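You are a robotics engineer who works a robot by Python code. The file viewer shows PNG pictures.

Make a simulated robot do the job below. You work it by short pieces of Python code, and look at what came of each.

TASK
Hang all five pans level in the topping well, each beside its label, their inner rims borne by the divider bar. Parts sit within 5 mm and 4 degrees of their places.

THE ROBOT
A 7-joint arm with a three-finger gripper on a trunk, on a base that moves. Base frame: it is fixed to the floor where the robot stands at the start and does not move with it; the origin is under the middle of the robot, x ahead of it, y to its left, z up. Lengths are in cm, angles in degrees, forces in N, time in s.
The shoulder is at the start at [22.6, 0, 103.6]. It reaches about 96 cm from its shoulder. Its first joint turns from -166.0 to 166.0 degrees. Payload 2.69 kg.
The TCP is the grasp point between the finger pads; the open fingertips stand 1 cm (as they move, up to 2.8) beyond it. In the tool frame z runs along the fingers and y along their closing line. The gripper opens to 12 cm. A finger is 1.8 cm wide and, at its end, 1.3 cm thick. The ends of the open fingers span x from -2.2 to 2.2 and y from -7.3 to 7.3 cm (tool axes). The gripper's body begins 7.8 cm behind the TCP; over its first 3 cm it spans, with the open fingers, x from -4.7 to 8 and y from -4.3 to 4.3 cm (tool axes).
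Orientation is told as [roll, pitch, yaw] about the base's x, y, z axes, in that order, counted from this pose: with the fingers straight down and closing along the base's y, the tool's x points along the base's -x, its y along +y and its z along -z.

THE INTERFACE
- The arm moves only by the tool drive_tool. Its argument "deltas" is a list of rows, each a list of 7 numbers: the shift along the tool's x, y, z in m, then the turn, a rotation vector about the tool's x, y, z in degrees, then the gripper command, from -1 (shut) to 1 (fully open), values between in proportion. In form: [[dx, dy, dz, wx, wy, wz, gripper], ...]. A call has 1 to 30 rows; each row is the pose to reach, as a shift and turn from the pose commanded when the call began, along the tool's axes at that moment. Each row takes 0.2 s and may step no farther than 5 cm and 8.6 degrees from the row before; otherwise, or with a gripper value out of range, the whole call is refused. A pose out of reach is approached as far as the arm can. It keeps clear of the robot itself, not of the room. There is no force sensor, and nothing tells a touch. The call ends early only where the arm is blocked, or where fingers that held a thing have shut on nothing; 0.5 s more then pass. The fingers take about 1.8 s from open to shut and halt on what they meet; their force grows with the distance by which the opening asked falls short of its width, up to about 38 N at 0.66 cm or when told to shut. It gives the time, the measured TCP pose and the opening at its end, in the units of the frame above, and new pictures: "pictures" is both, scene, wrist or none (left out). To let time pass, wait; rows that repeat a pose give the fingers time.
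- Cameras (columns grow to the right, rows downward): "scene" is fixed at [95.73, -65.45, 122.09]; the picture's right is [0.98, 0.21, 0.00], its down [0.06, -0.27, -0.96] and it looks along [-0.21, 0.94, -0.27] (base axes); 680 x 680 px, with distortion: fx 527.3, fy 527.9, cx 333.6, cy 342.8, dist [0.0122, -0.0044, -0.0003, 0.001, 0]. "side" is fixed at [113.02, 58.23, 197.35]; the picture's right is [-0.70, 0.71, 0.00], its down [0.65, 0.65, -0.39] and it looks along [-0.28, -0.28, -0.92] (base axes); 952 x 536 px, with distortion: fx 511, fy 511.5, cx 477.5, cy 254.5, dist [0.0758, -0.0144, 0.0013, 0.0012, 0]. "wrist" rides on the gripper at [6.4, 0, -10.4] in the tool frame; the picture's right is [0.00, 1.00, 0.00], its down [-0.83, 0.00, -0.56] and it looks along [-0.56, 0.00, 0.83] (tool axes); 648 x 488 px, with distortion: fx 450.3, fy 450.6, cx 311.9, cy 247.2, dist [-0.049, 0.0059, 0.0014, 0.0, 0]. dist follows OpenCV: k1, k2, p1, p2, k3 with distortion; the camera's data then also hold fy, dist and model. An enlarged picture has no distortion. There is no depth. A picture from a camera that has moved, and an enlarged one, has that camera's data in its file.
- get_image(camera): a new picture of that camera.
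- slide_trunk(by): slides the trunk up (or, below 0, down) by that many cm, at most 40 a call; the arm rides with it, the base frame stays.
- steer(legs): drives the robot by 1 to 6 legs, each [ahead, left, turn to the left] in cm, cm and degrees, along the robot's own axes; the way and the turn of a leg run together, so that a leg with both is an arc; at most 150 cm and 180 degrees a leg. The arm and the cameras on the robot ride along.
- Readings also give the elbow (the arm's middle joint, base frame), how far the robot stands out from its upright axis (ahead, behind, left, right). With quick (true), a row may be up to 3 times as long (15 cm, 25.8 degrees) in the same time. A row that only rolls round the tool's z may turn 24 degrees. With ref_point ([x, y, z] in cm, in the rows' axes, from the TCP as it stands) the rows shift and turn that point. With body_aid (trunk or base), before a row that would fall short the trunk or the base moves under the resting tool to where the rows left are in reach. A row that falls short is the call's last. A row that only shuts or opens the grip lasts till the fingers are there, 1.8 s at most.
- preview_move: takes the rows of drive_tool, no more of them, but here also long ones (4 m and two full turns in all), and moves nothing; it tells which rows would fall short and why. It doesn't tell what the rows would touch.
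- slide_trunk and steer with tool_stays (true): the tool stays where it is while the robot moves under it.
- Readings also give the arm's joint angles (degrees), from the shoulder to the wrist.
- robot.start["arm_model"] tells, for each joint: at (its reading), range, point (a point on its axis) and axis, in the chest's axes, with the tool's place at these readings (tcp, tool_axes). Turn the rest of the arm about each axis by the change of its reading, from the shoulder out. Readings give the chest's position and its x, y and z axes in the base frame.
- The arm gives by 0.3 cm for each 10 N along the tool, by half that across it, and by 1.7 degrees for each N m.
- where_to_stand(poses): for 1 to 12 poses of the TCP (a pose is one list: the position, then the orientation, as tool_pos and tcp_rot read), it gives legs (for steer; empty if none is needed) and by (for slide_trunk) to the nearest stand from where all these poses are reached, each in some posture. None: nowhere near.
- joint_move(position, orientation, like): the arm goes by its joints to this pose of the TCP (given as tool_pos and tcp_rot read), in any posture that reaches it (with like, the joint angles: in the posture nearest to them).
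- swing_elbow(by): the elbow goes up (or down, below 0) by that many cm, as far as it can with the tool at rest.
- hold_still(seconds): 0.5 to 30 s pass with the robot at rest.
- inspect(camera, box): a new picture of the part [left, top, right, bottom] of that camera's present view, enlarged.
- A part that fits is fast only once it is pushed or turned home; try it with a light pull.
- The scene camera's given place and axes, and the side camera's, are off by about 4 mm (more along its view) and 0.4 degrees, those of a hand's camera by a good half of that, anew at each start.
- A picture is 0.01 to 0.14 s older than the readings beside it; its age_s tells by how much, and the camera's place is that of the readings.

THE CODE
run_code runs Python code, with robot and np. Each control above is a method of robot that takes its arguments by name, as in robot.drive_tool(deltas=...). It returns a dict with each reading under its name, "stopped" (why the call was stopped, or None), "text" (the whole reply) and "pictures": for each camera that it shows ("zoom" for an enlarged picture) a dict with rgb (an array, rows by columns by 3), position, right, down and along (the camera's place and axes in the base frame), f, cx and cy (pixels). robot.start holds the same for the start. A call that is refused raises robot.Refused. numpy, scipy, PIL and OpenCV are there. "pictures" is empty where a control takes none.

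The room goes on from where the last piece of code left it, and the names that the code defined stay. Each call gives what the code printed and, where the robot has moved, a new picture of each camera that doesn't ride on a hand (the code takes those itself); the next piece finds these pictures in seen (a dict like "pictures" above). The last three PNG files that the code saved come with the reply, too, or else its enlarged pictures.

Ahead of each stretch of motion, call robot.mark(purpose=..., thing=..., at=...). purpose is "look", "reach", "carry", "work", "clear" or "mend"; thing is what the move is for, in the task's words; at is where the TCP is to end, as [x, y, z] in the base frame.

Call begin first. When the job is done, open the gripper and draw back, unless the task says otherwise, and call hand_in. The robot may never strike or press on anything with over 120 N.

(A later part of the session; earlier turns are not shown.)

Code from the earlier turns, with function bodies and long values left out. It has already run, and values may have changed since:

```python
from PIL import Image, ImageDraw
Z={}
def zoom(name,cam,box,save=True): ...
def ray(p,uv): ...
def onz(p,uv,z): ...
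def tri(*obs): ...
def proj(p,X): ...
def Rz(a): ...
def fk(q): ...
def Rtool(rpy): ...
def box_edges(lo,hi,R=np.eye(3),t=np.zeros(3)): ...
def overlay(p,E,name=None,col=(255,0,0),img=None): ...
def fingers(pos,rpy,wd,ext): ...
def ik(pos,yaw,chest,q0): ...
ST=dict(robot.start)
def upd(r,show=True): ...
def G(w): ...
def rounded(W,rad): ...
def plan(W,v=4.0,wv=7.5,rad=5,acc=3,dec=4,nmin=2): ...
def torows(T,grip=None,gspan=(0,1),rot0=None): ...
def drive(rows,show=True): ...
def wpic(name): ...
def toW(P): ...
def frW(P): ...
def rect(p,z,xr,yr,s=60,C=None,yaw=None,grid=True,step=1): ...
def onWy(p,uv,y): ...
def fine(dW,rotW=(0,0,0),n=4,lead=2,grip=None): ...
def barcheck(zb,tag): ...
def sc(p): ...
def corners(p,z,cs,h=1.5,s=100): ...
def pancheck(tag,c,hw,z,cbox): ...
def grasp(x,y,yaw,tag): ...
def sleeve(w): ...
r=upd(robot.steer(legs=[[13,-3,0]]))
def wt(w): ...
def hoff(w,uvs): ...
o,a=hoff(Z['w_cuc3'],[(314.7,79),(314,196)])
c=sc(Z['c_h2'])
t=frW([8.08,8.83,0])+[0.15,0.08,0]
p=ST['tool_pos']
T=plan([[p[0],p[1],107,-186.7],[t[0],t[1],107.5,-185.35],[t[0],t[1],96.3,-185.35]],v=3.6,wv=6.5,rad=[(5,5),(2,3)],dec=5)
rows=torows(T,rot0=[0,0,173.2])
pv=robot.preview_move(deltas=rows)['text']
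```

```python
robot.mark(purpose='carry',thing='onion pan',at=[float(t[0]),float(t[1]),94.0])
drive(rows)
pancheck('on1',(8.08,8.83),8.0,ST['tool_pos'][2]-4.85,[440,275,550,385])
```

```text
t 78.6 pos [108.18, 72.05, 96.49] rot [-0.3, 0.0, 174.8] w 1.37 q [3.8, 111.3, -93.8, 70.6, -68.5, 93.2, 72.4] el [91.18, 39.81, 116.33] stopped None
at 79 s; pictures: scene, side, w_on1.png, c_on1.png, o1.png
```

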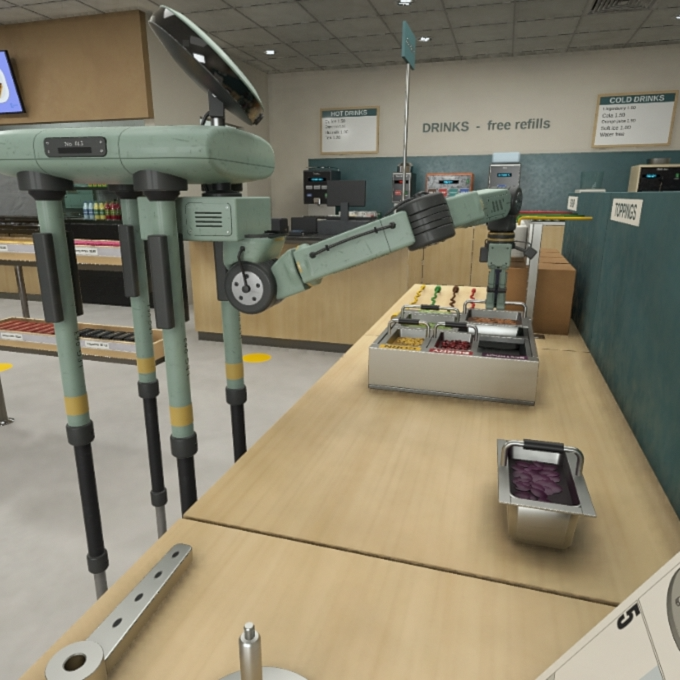

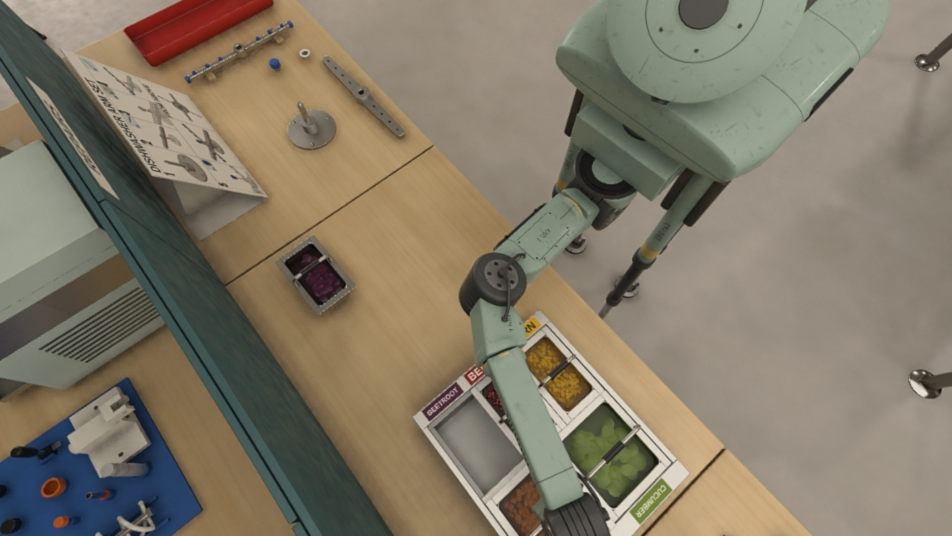

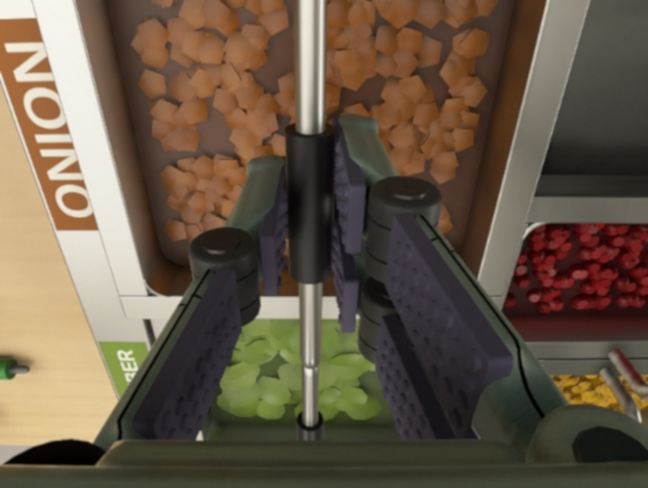

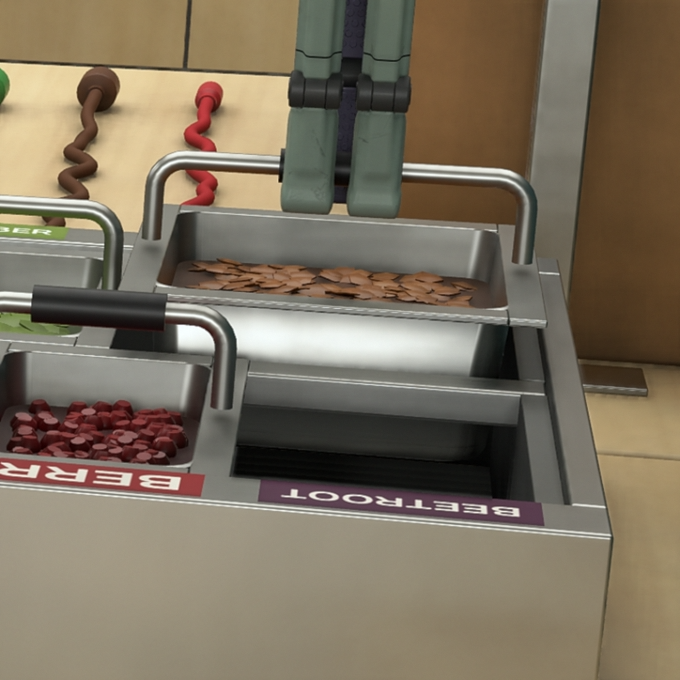

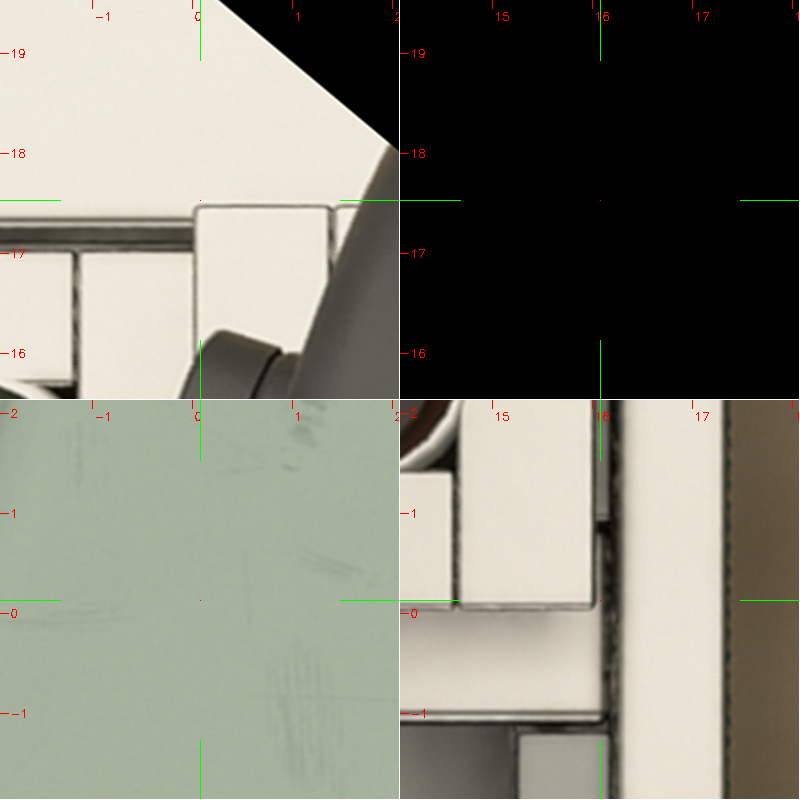

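```python
c=sc(Z['c_on1'])
for uv,y in[((547,321),.05),((163,204),17.47)]:print(onWy(c,uv,y))
print('berry seated',onWy(c,(249,360),-0.01))
zoom('s_on','side',[465,450,615,535],0)
Image.fromarray(rect(Z['s_on'],91.65,(4,18),(-2,8),70)).save('o1.png')
```

```text
[16.06  0.05 91.61]
[ 0.53 17.47 91.61]
berry seated [ 5.24 -0.01 89.22]
at 79 s; pictures: o1.png
```

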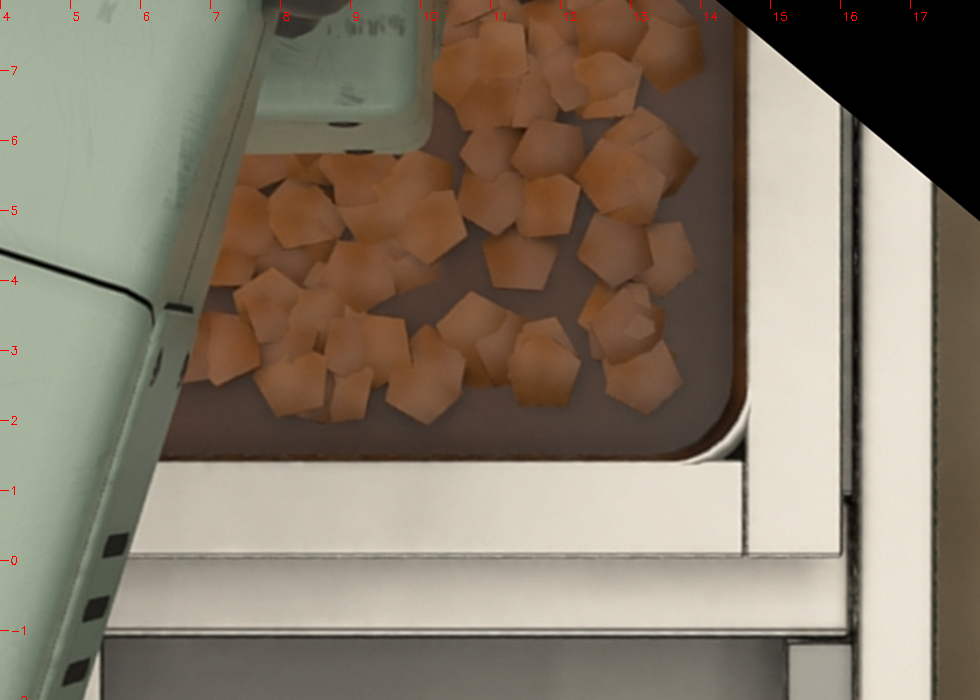

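```python
fine((0.08,0.04,-2.52),(0,0,0),n=6)
pancheck('on2',(8.08,8.83),8.0,89.2,[440,275,550,385])
```

```text
t 80.1 pos [108.32, 72.02, 94.21] rot [-0.3, 0.1, 174.8] w 1.37 q [3.9, 109.7, -95.0, 71.9, -69.7, 91.2, 73.1] el [91.49, 39.98, 115.43] stopped None
at 80 s; pictures: scene, side, w_on2.png, c_on2.png, o1.png
```

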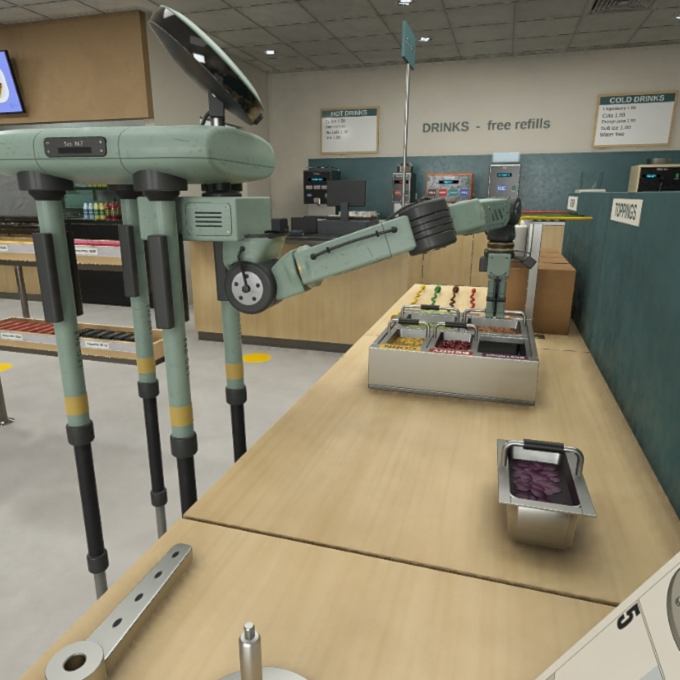

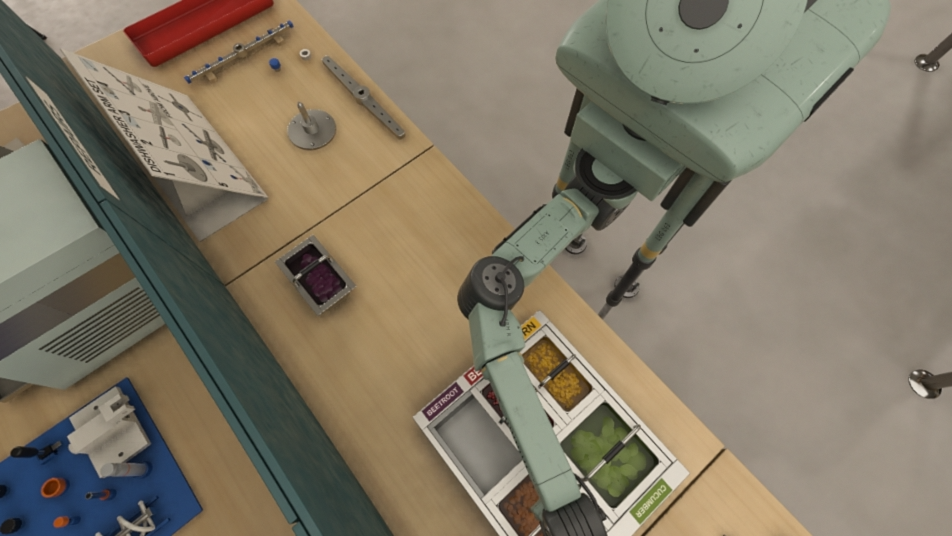

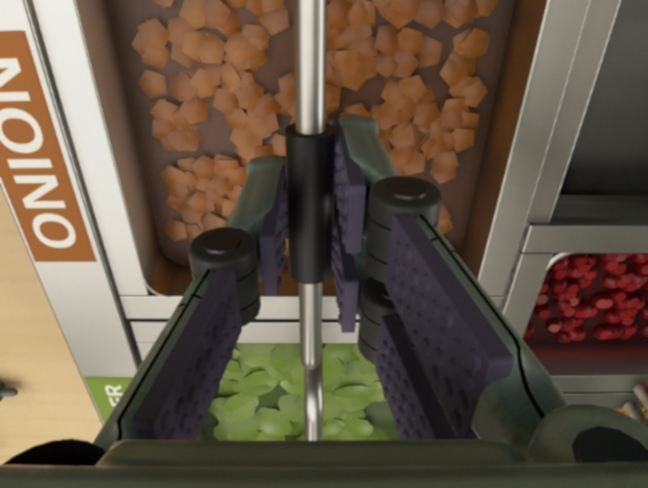

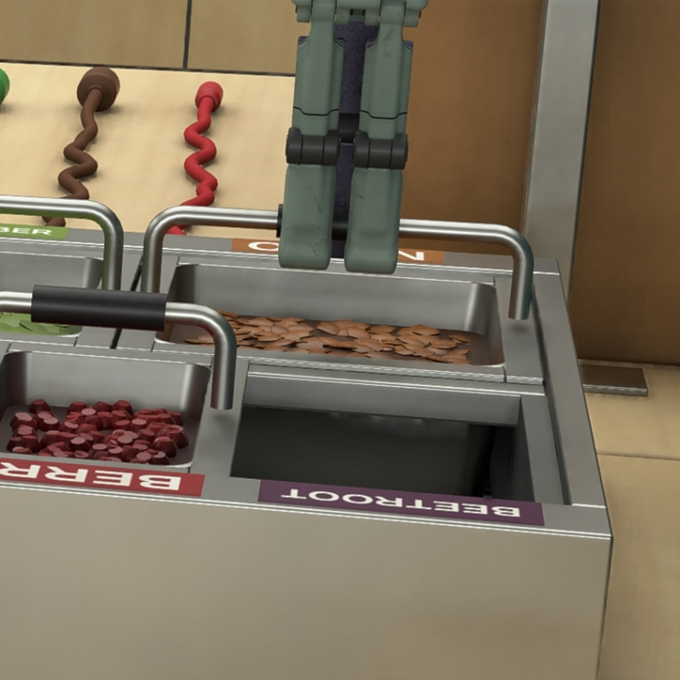

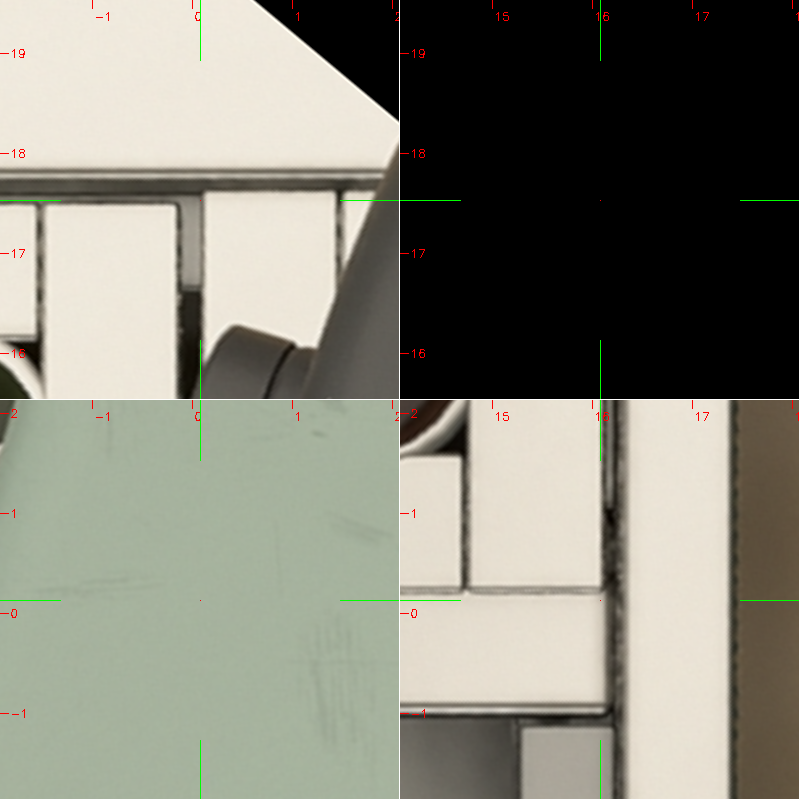

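```python
c=sc(Z['c_on2'])
h=[onWy(c,uv,y) for uv,y in[((506,376),.2),((340,274),16.22),((50,254),16.12)]];print(h)
if abs(h[0][2]-89.25)<.2 and abs(h[1][2]-h[2][2])<.2:
    p=ST['tool_pos']
    robot.mark(purpose='clear',thing='onion pan',at=[p[0],p[1],99.5])
    drive([[0,0,0,0,0,0,G(4.8)]])
    robot.mark(purpose='reach',thing='beetroot pan',at=[109.3,1.65,91.3])
    T=plan([[p[0],p[1],100,-185.2],[109.3,1.65,98,-183.9],[109.3,1.65,95.0,-183.9]],v=4.7,wv=8.2,rad=[(2.5,5),(5,3)])
    rows=torows(T,rot0=[0,0,174.7]);print(len(rows));pv=robot.preview_move(deltas=rows)['text'];print(pv)
    if pv.startswith('every'):drive(rows)
    pancheck('on3',(8.08,8.83),8.0,89.2,[440,275,550,385])
```

```text
[array([14.79,  0.2 , 89.29]), array([ 8.3 , 16.22, 89.26]), array([-4.13, 16.12, 89.3 ])]
t 81.1 pos [108.25, 72.07, 93.98] rot [-0.3, 0.1, 174.8] w 4.79 q [3.9, 109.6, -95.1, 72.0, -69.8, 91.1, 73.1] el [91.66, 39.84, 115.49] stopped None
20
every row is in reach
t 86.1 pos [109.26, 1.65, 95.13] rot [-0.4, 0.2, 175.8] w 4.79 q [67.7, 103.8, -87.4, 62.0, -78.5, 98.4, 0.0] el [74.25, 7.8, 112.46] stopped None
at 86 s; pictures: scene, side, w_on3.png, c_on3.png, o1.png
```

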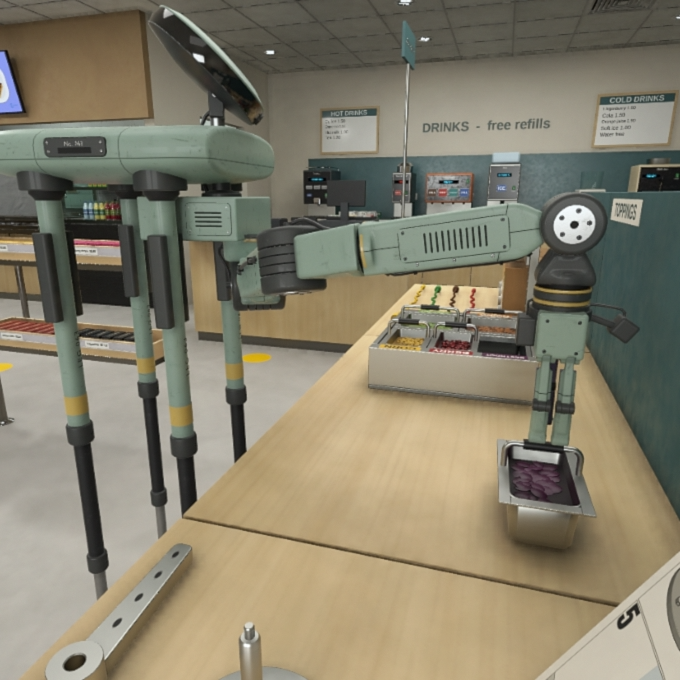

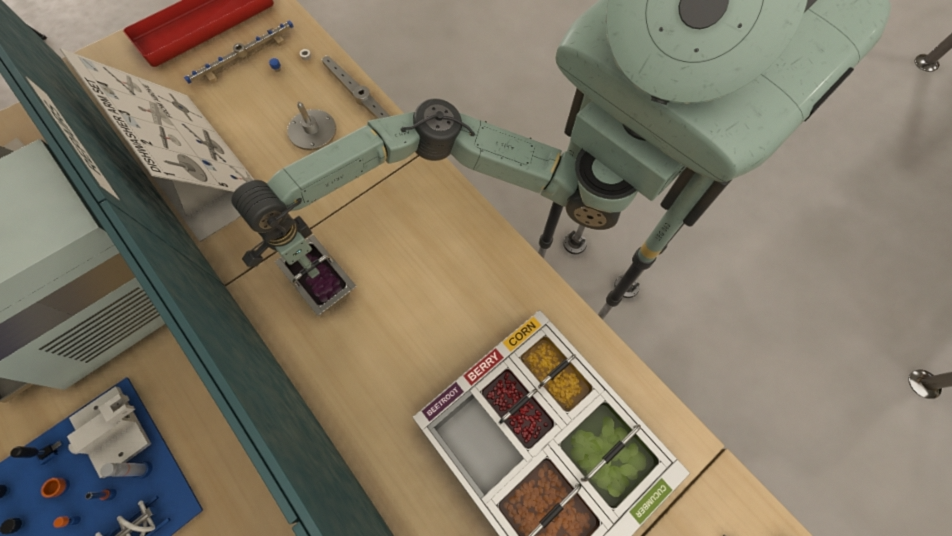

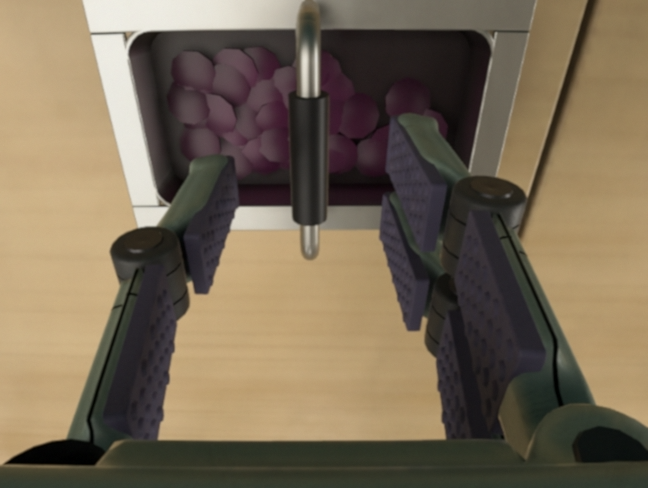

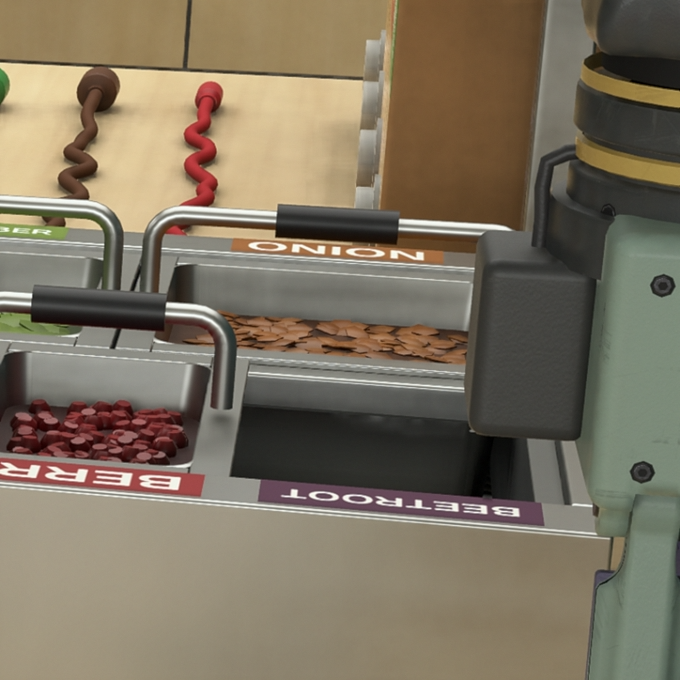

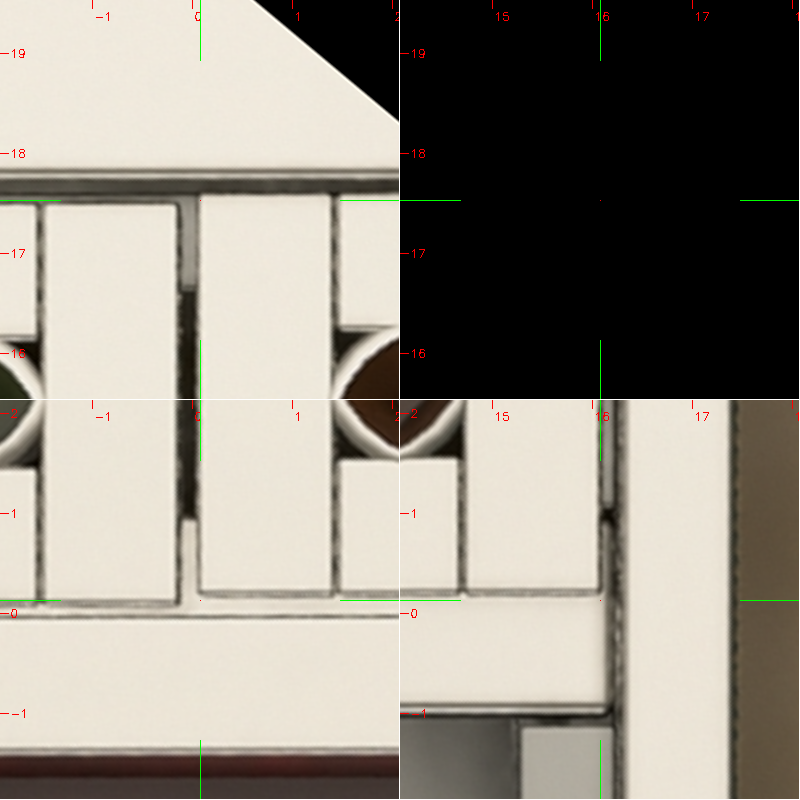

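```python
o,a=hoff(Z['w_on3'],[(308.5,95),(310,219)]);print(o,a)
p=np.array(ST['tool_pos'])+Rtool([0,0,176])@np.array([o[0]-.15,o[1]+.05,0]);print(p)
grasp(p[0],p[1],-184.0,'beet')
zoom('s_t1','side',[240,220,400,330]);
```

```text
[-0.06 -0.09  4.83] -0.4698468346589412
[109.05   1.71  95.13]
t 87.3 pos [109.03, 1.65, 90.98] rot [-0.3, 0.2, 176.3] w 4.79 q [69.2, 101.0, -89.0, 65.4, -80.1, 95.2, 0.8] el [73.2, 6.69, 110.7] stopped None
(array([310.67, 202.96]), array([   0,   19,  100,  166, 9173], dtype=int32))
t 88.5 pos [109.02, 1.65, 90.98] rot [-0.4, 0.2, 176.3] w 1.32 q [69.2, 101.0, -89.0, 65.4, -80.1, 95.3, 0.7] el [73.2, 6.69, 110.7] stopped None
at 89 s; pictures: scene, side, w_beet_o.png, w_beet_g.png, s_t1.png
```

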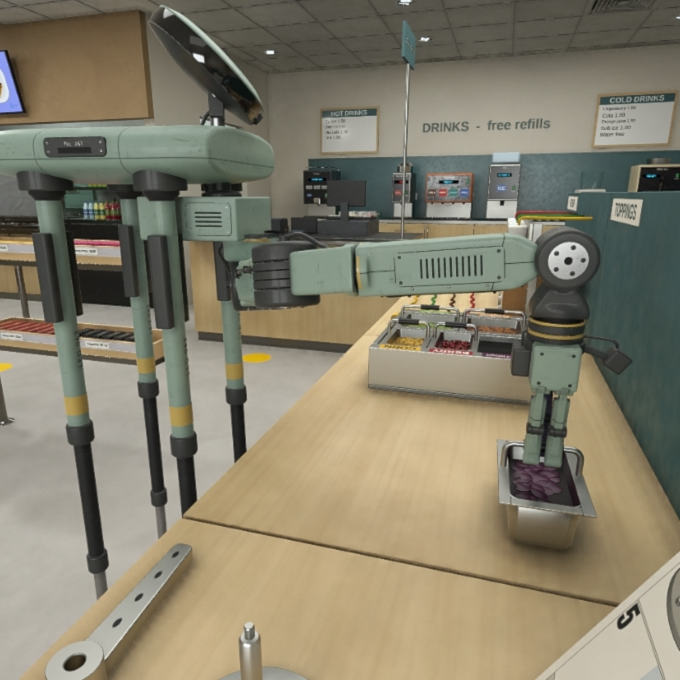

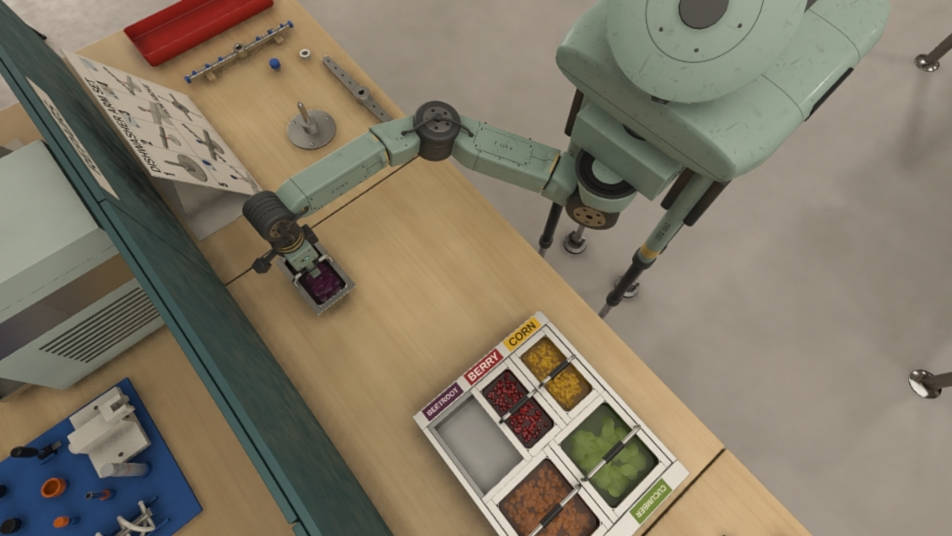

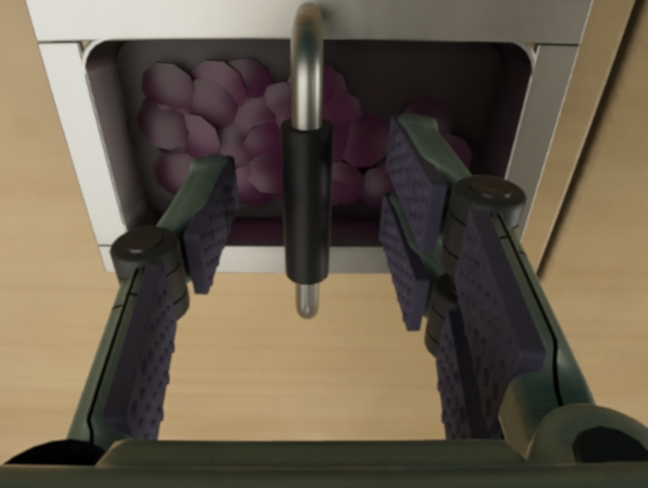

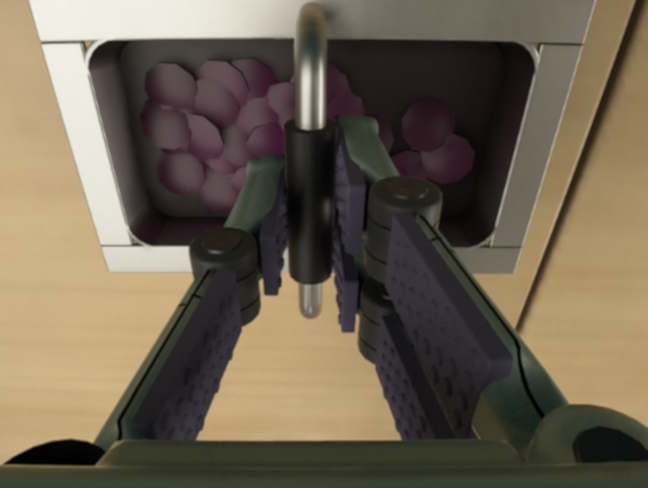

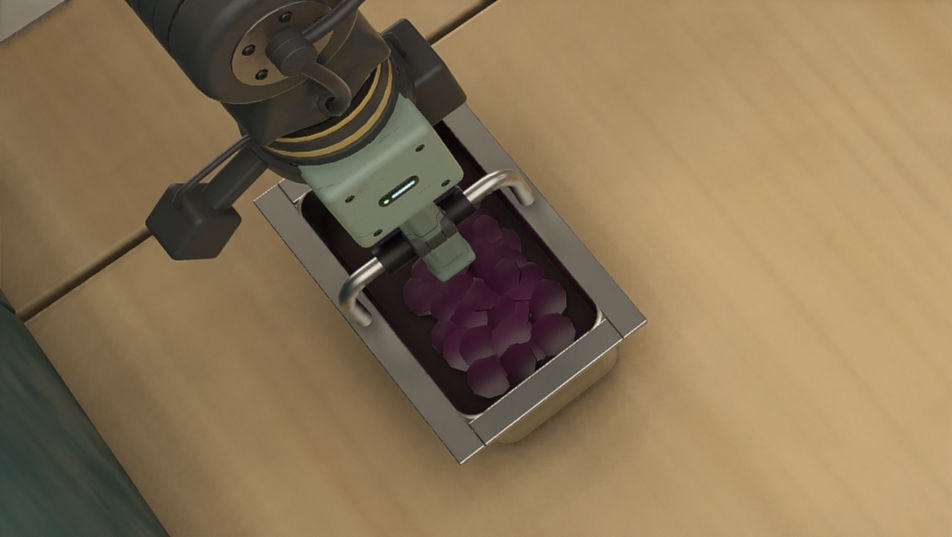

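```python
t=frW([10.77,-8.79,0])+[-0.02,0.1,0];print(t)
robot.mark(purpose='carry',thing='beetroot pan',at=[float(t[0]),float(t[1]),93.9])
p=ST['tool_pos']
T=plan([[p[0],p[1],101.5,-183.7],[t[0],t[1],105.5,-185.3],[t[0],t[1],95.9,-185.3]],v=3.8,wv=6.5,rad=[(5,5),(2.5,3)],dec=5)
rows=torows(T,rot0=[0,0,176.2]);print(len(rows));pv=robot.preview_move(deltas=rows)['text'];print(pv)
if pv.startswith('every'):
    drive(rows)
    pancheck('be1',(10.77,-8.79),5.3,ST['tool_pos'][2]-4.68,[445,290,555,400])
```

```text
[109.13  54.17   0.  ]
23
every row is in reach
t 93.5 pos [108.99, 54.11, 96.03] rot [-0.2, 0.1, 174.7] w 1.32 q [30.6, 109.8, -86.3, 89.3, -70.2, 93.4, 65.7] el [88.28, 24.48, 115.86] stopped None
at 94 s; pictures: scene, side, w_be1.png, c_be1.png, o1.png
```

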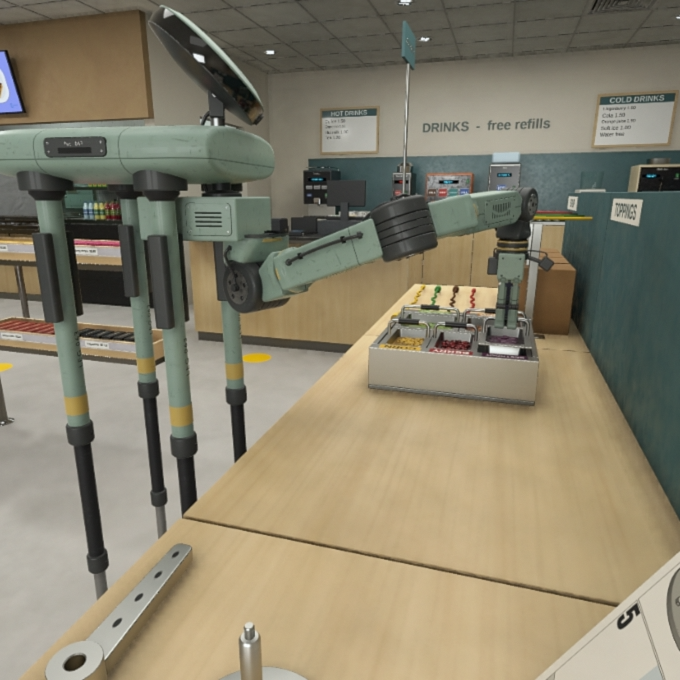

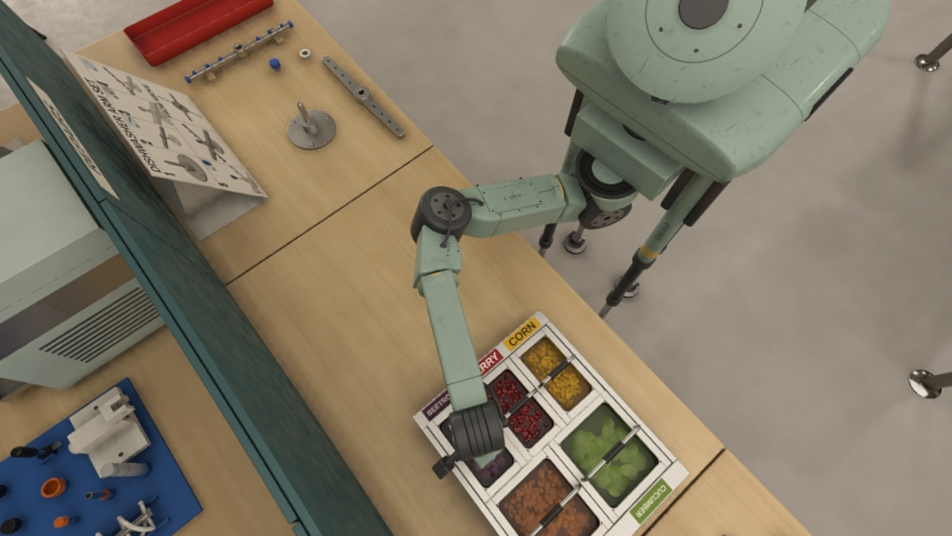

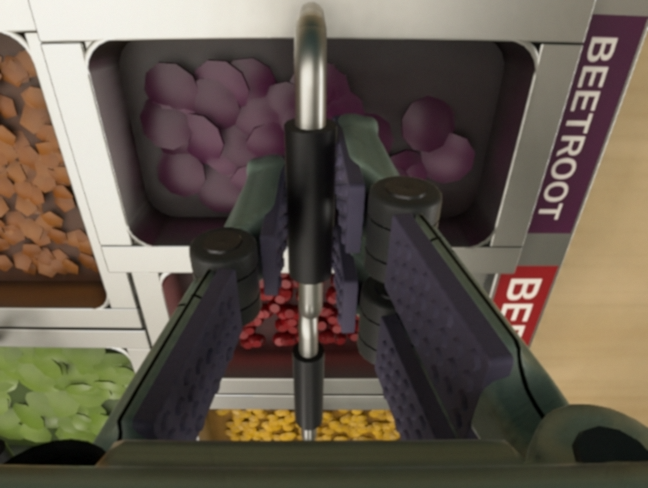

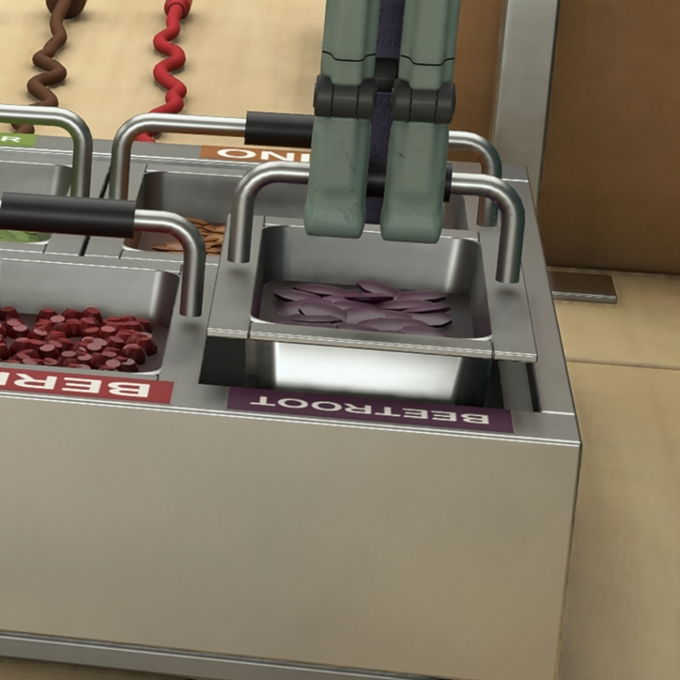

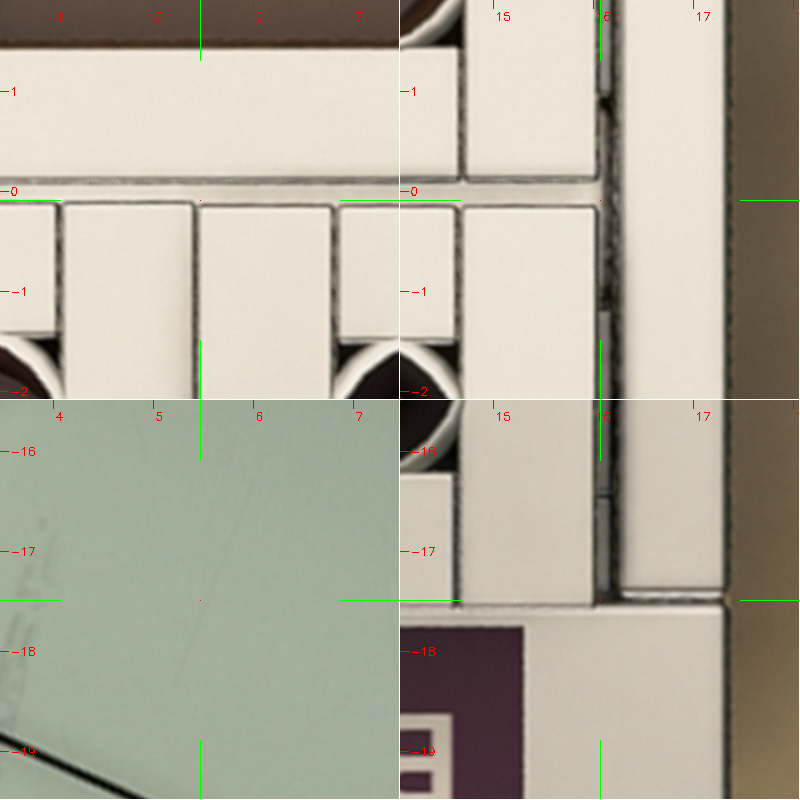

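```python
c=sc(Z['c_be1']);a,b=onWy(c,(207,329),-17.54),onWy(c,(538,355),-17.54);print(a,b)
dz=89.12-(a[2]+b[2])/2;assert -2.6<dz<-1.7
fine((0.05,0.02,dz),(0,0,0.05),n=5)
pancheck('be2',(10.77,-8.79),5.3,89.2,[445,290,555,400])
```

```text
[  5.56 -17.54  91.47] [ 16.19 -17.54  91.49]
t 94.7 pos [109.24, 54.24, 93.74] rot [-0.3, 0.2, 174.7] w 1.32 q [30.7, 108.3, -87.8, 90.5, -71.7, 91.5, 66.1] el [88.78, 24.23, 115.04] stopped None
at 95 s; pictures: scene, side, w_be2.png, c_be2.png, o1.png
```

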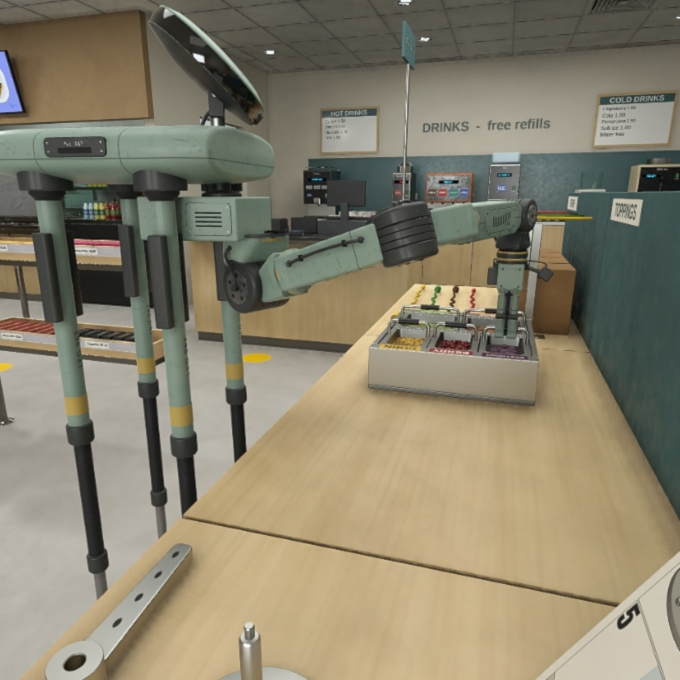

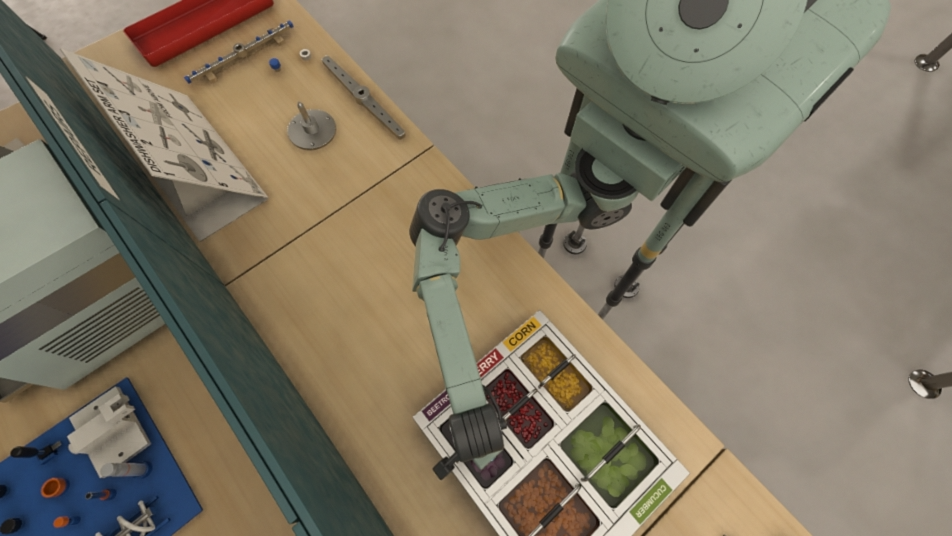

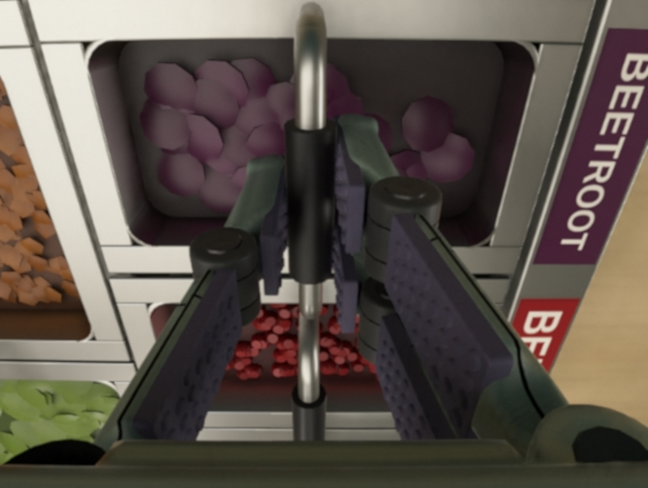

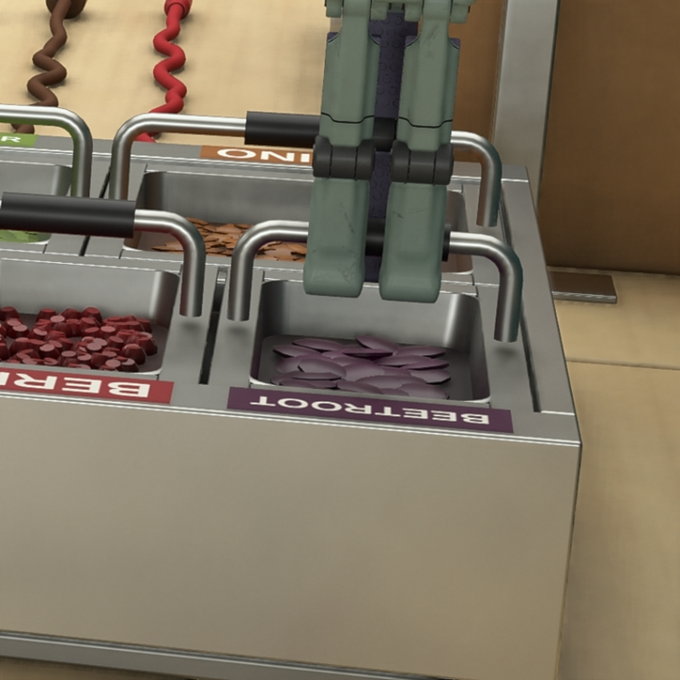

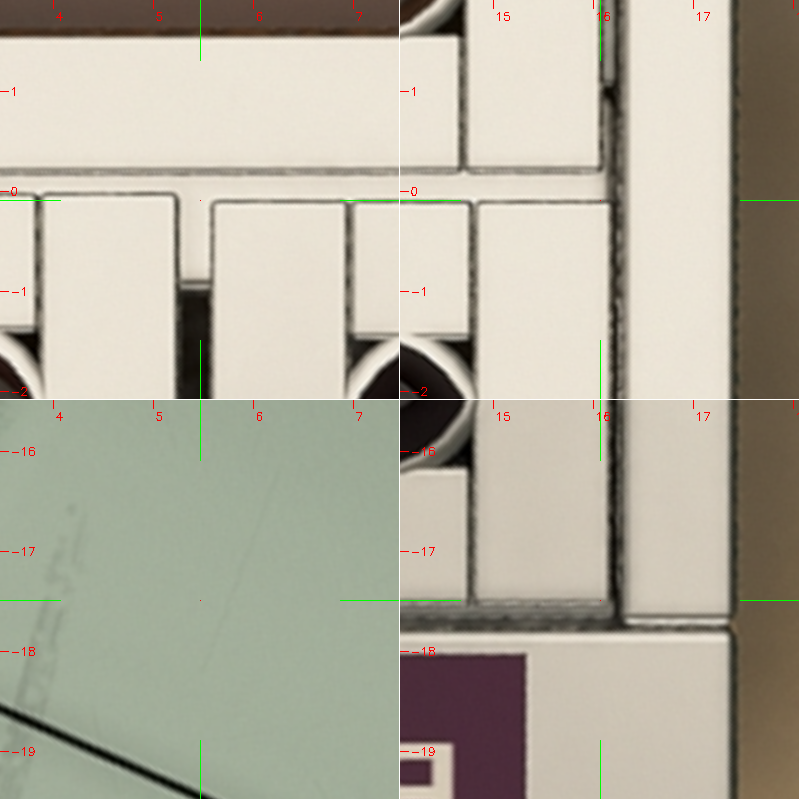

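```python
p=ST['tool_pos']
robot.mark(purpose='clear',thing='beetroot pan',at=[100.0,25.0,107.0])
drive([[0,0,0,0,0,0,G(4.8)]])
T=plan([[p[0],p[1],102,-185.3],[100,25,107,-185.3]],v=4.2,rad=[(3.5,5)])
rows=torows(T,1.0,(0.25,0.9),rot0=[0,0,174.7]);pv=robot.preview_move(deltas=rows)['text'];print(pv)
if pv.startswith('every'):drive(rows)
zoom('s_fin','side',[405,305,695,536],0)
Image.fromarray(rect(Z['s_fin'],89.22,(-19,19),(-22,22),24,step=2)).save('o1.png')
zoom('c_fin1','scene',[362,280,472,390]);zoom('c_fin2','scene',[440,280,550,390]);
```

```text
t 95.7 pos [109.1, 54.16, 93.55] rot [-0.3, 0.2, 174.7] w 4.75 q [30.8, 108.2, -87.9, 90.9, -71.8, 91.3, 66.3] el [88.61, 24.39, 115.14] stopped None
every row is in reach
t 98.8 pos [100.04, 25.02, 107.08] rot [-0.2, 0.0, 174.8] w 12.01 q [72.3, 111.2, -66.5, 98.6, -64.1, 108.2, 40.3] el [70.77, 8.22, 117.95] stopped None
at 99 s; pictures: scene, side, o1.png, c_fin1.png, c_fin2.png
```

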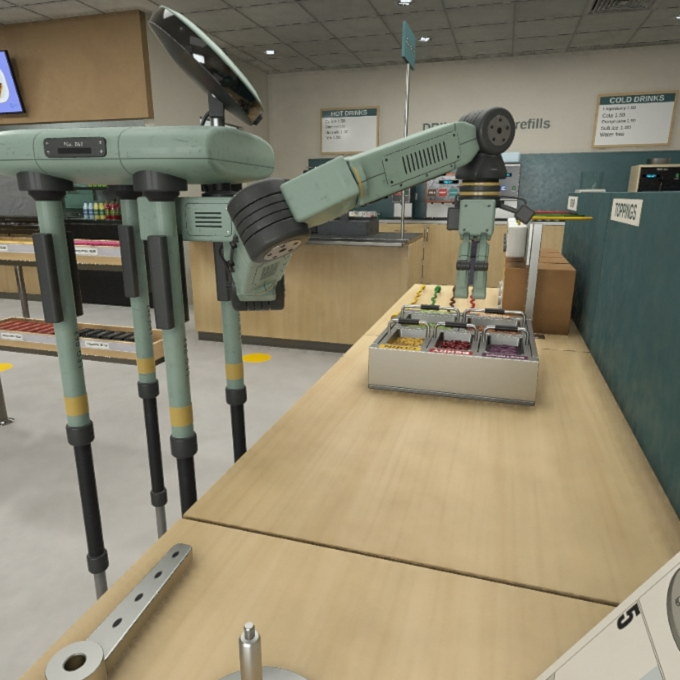

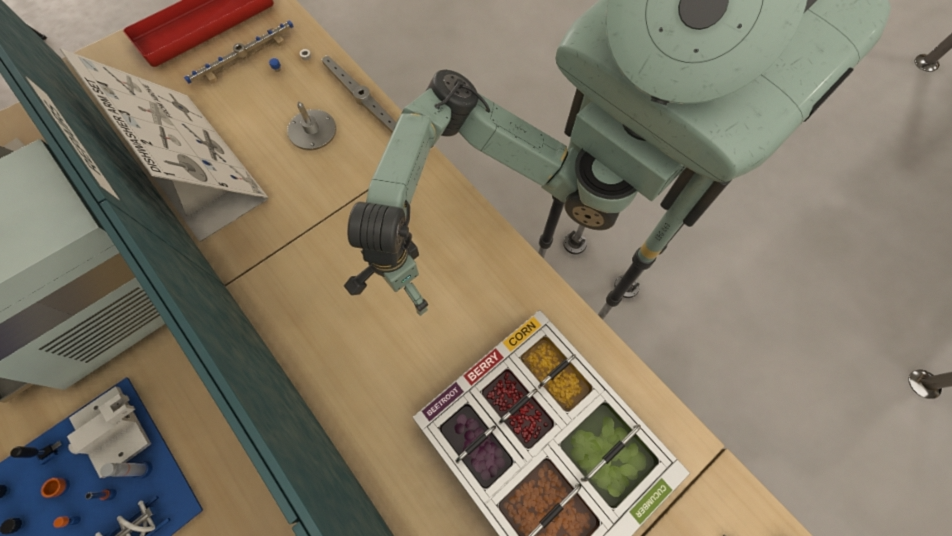

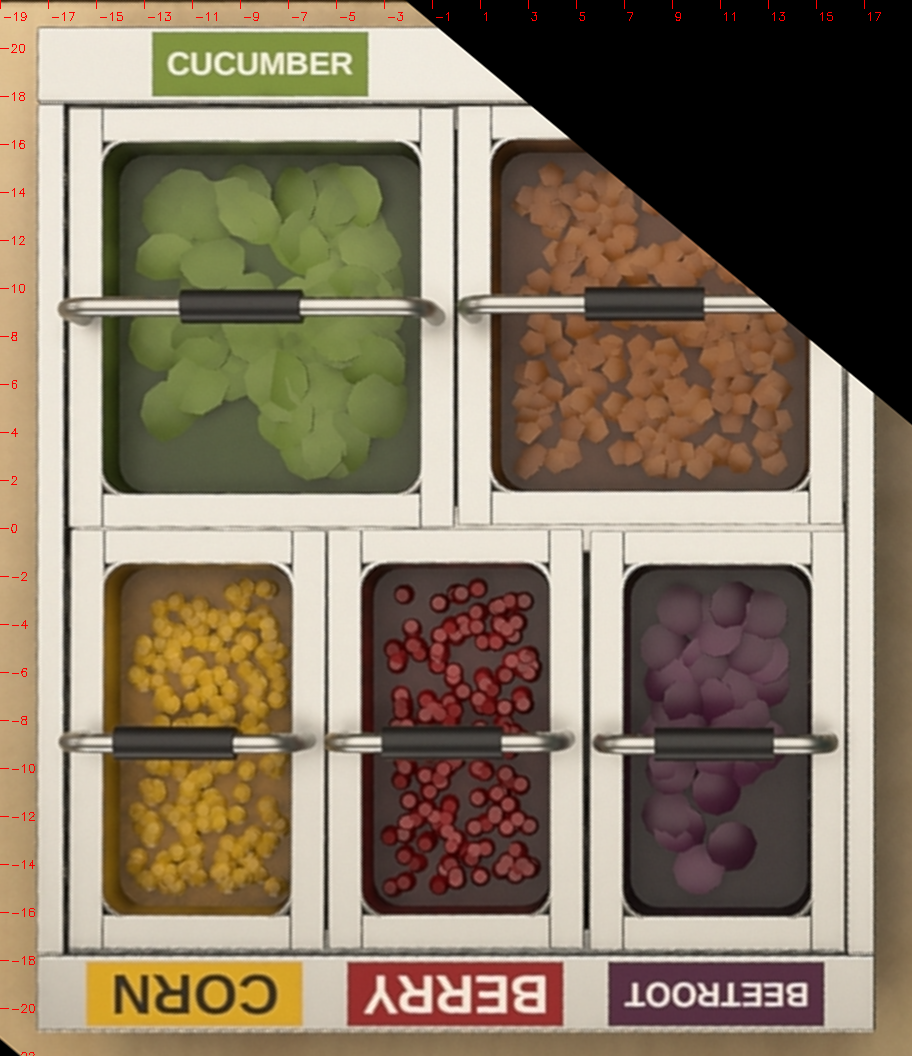

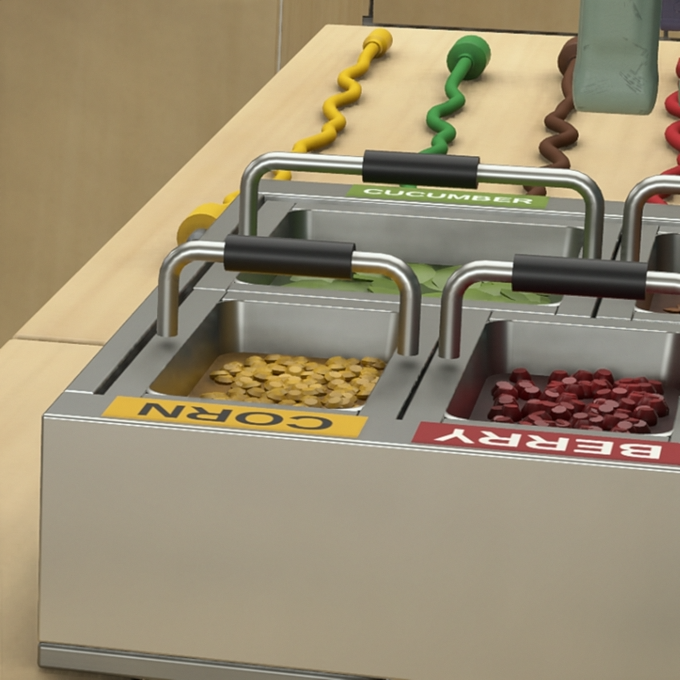

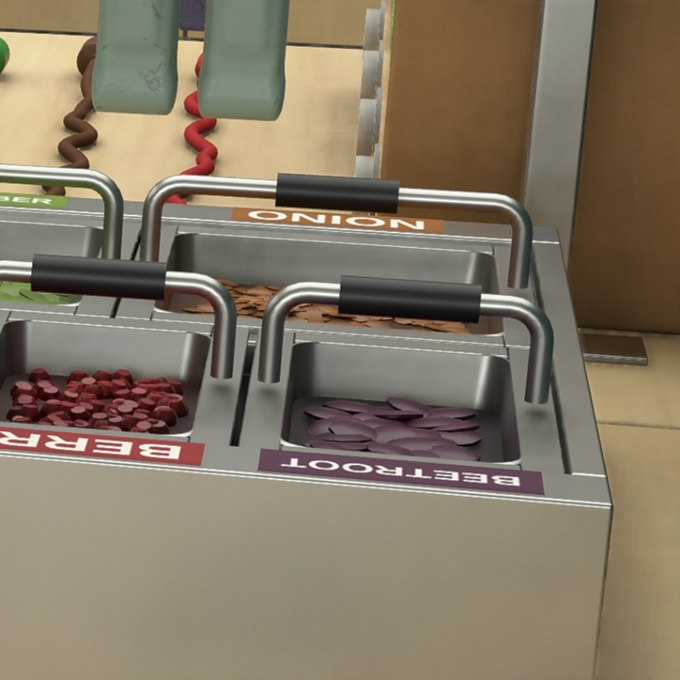

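```python
c1,c2=sc(Z['c_fin1']),sc(Z['c_fin2'])
for n,c,uvs,y in[('corn',c1,[(225,253),(353,261)],-8.75),('berry',c1,[(514,272),(646,281)],-8.72),('beet',c2,[(341,294),(480,303)],-8.8),('cuc',c1,[(364,165),(479,172)],8.8),('onion',c2,[(277,189),(399,197)],8.9)]:
    print(n,[onWy(c,uv,y).round(2).tolist() for uv in uvs])
```

```text
corn [[-13.27, -8.75, 92.94], [-8.38, -8.75, 92.98]]
berry [[-2.39, -8.72, 92.99], [2.39, -8.72, 93.01]]
beet [[8.61, -8.8, 93.01], [13.38, -8.8, 93.04]]
cuc [[-10.64, 8.8, 93.01], [-5.76, 8.8, 93.02]]
onion [[5.66, 8.9, 93.01], [10.49, 8.9, 93.0]]
at 99 s; pictures: none, as the robot has not moved
```

Request:
hand_in()

```text
Handed in.
```

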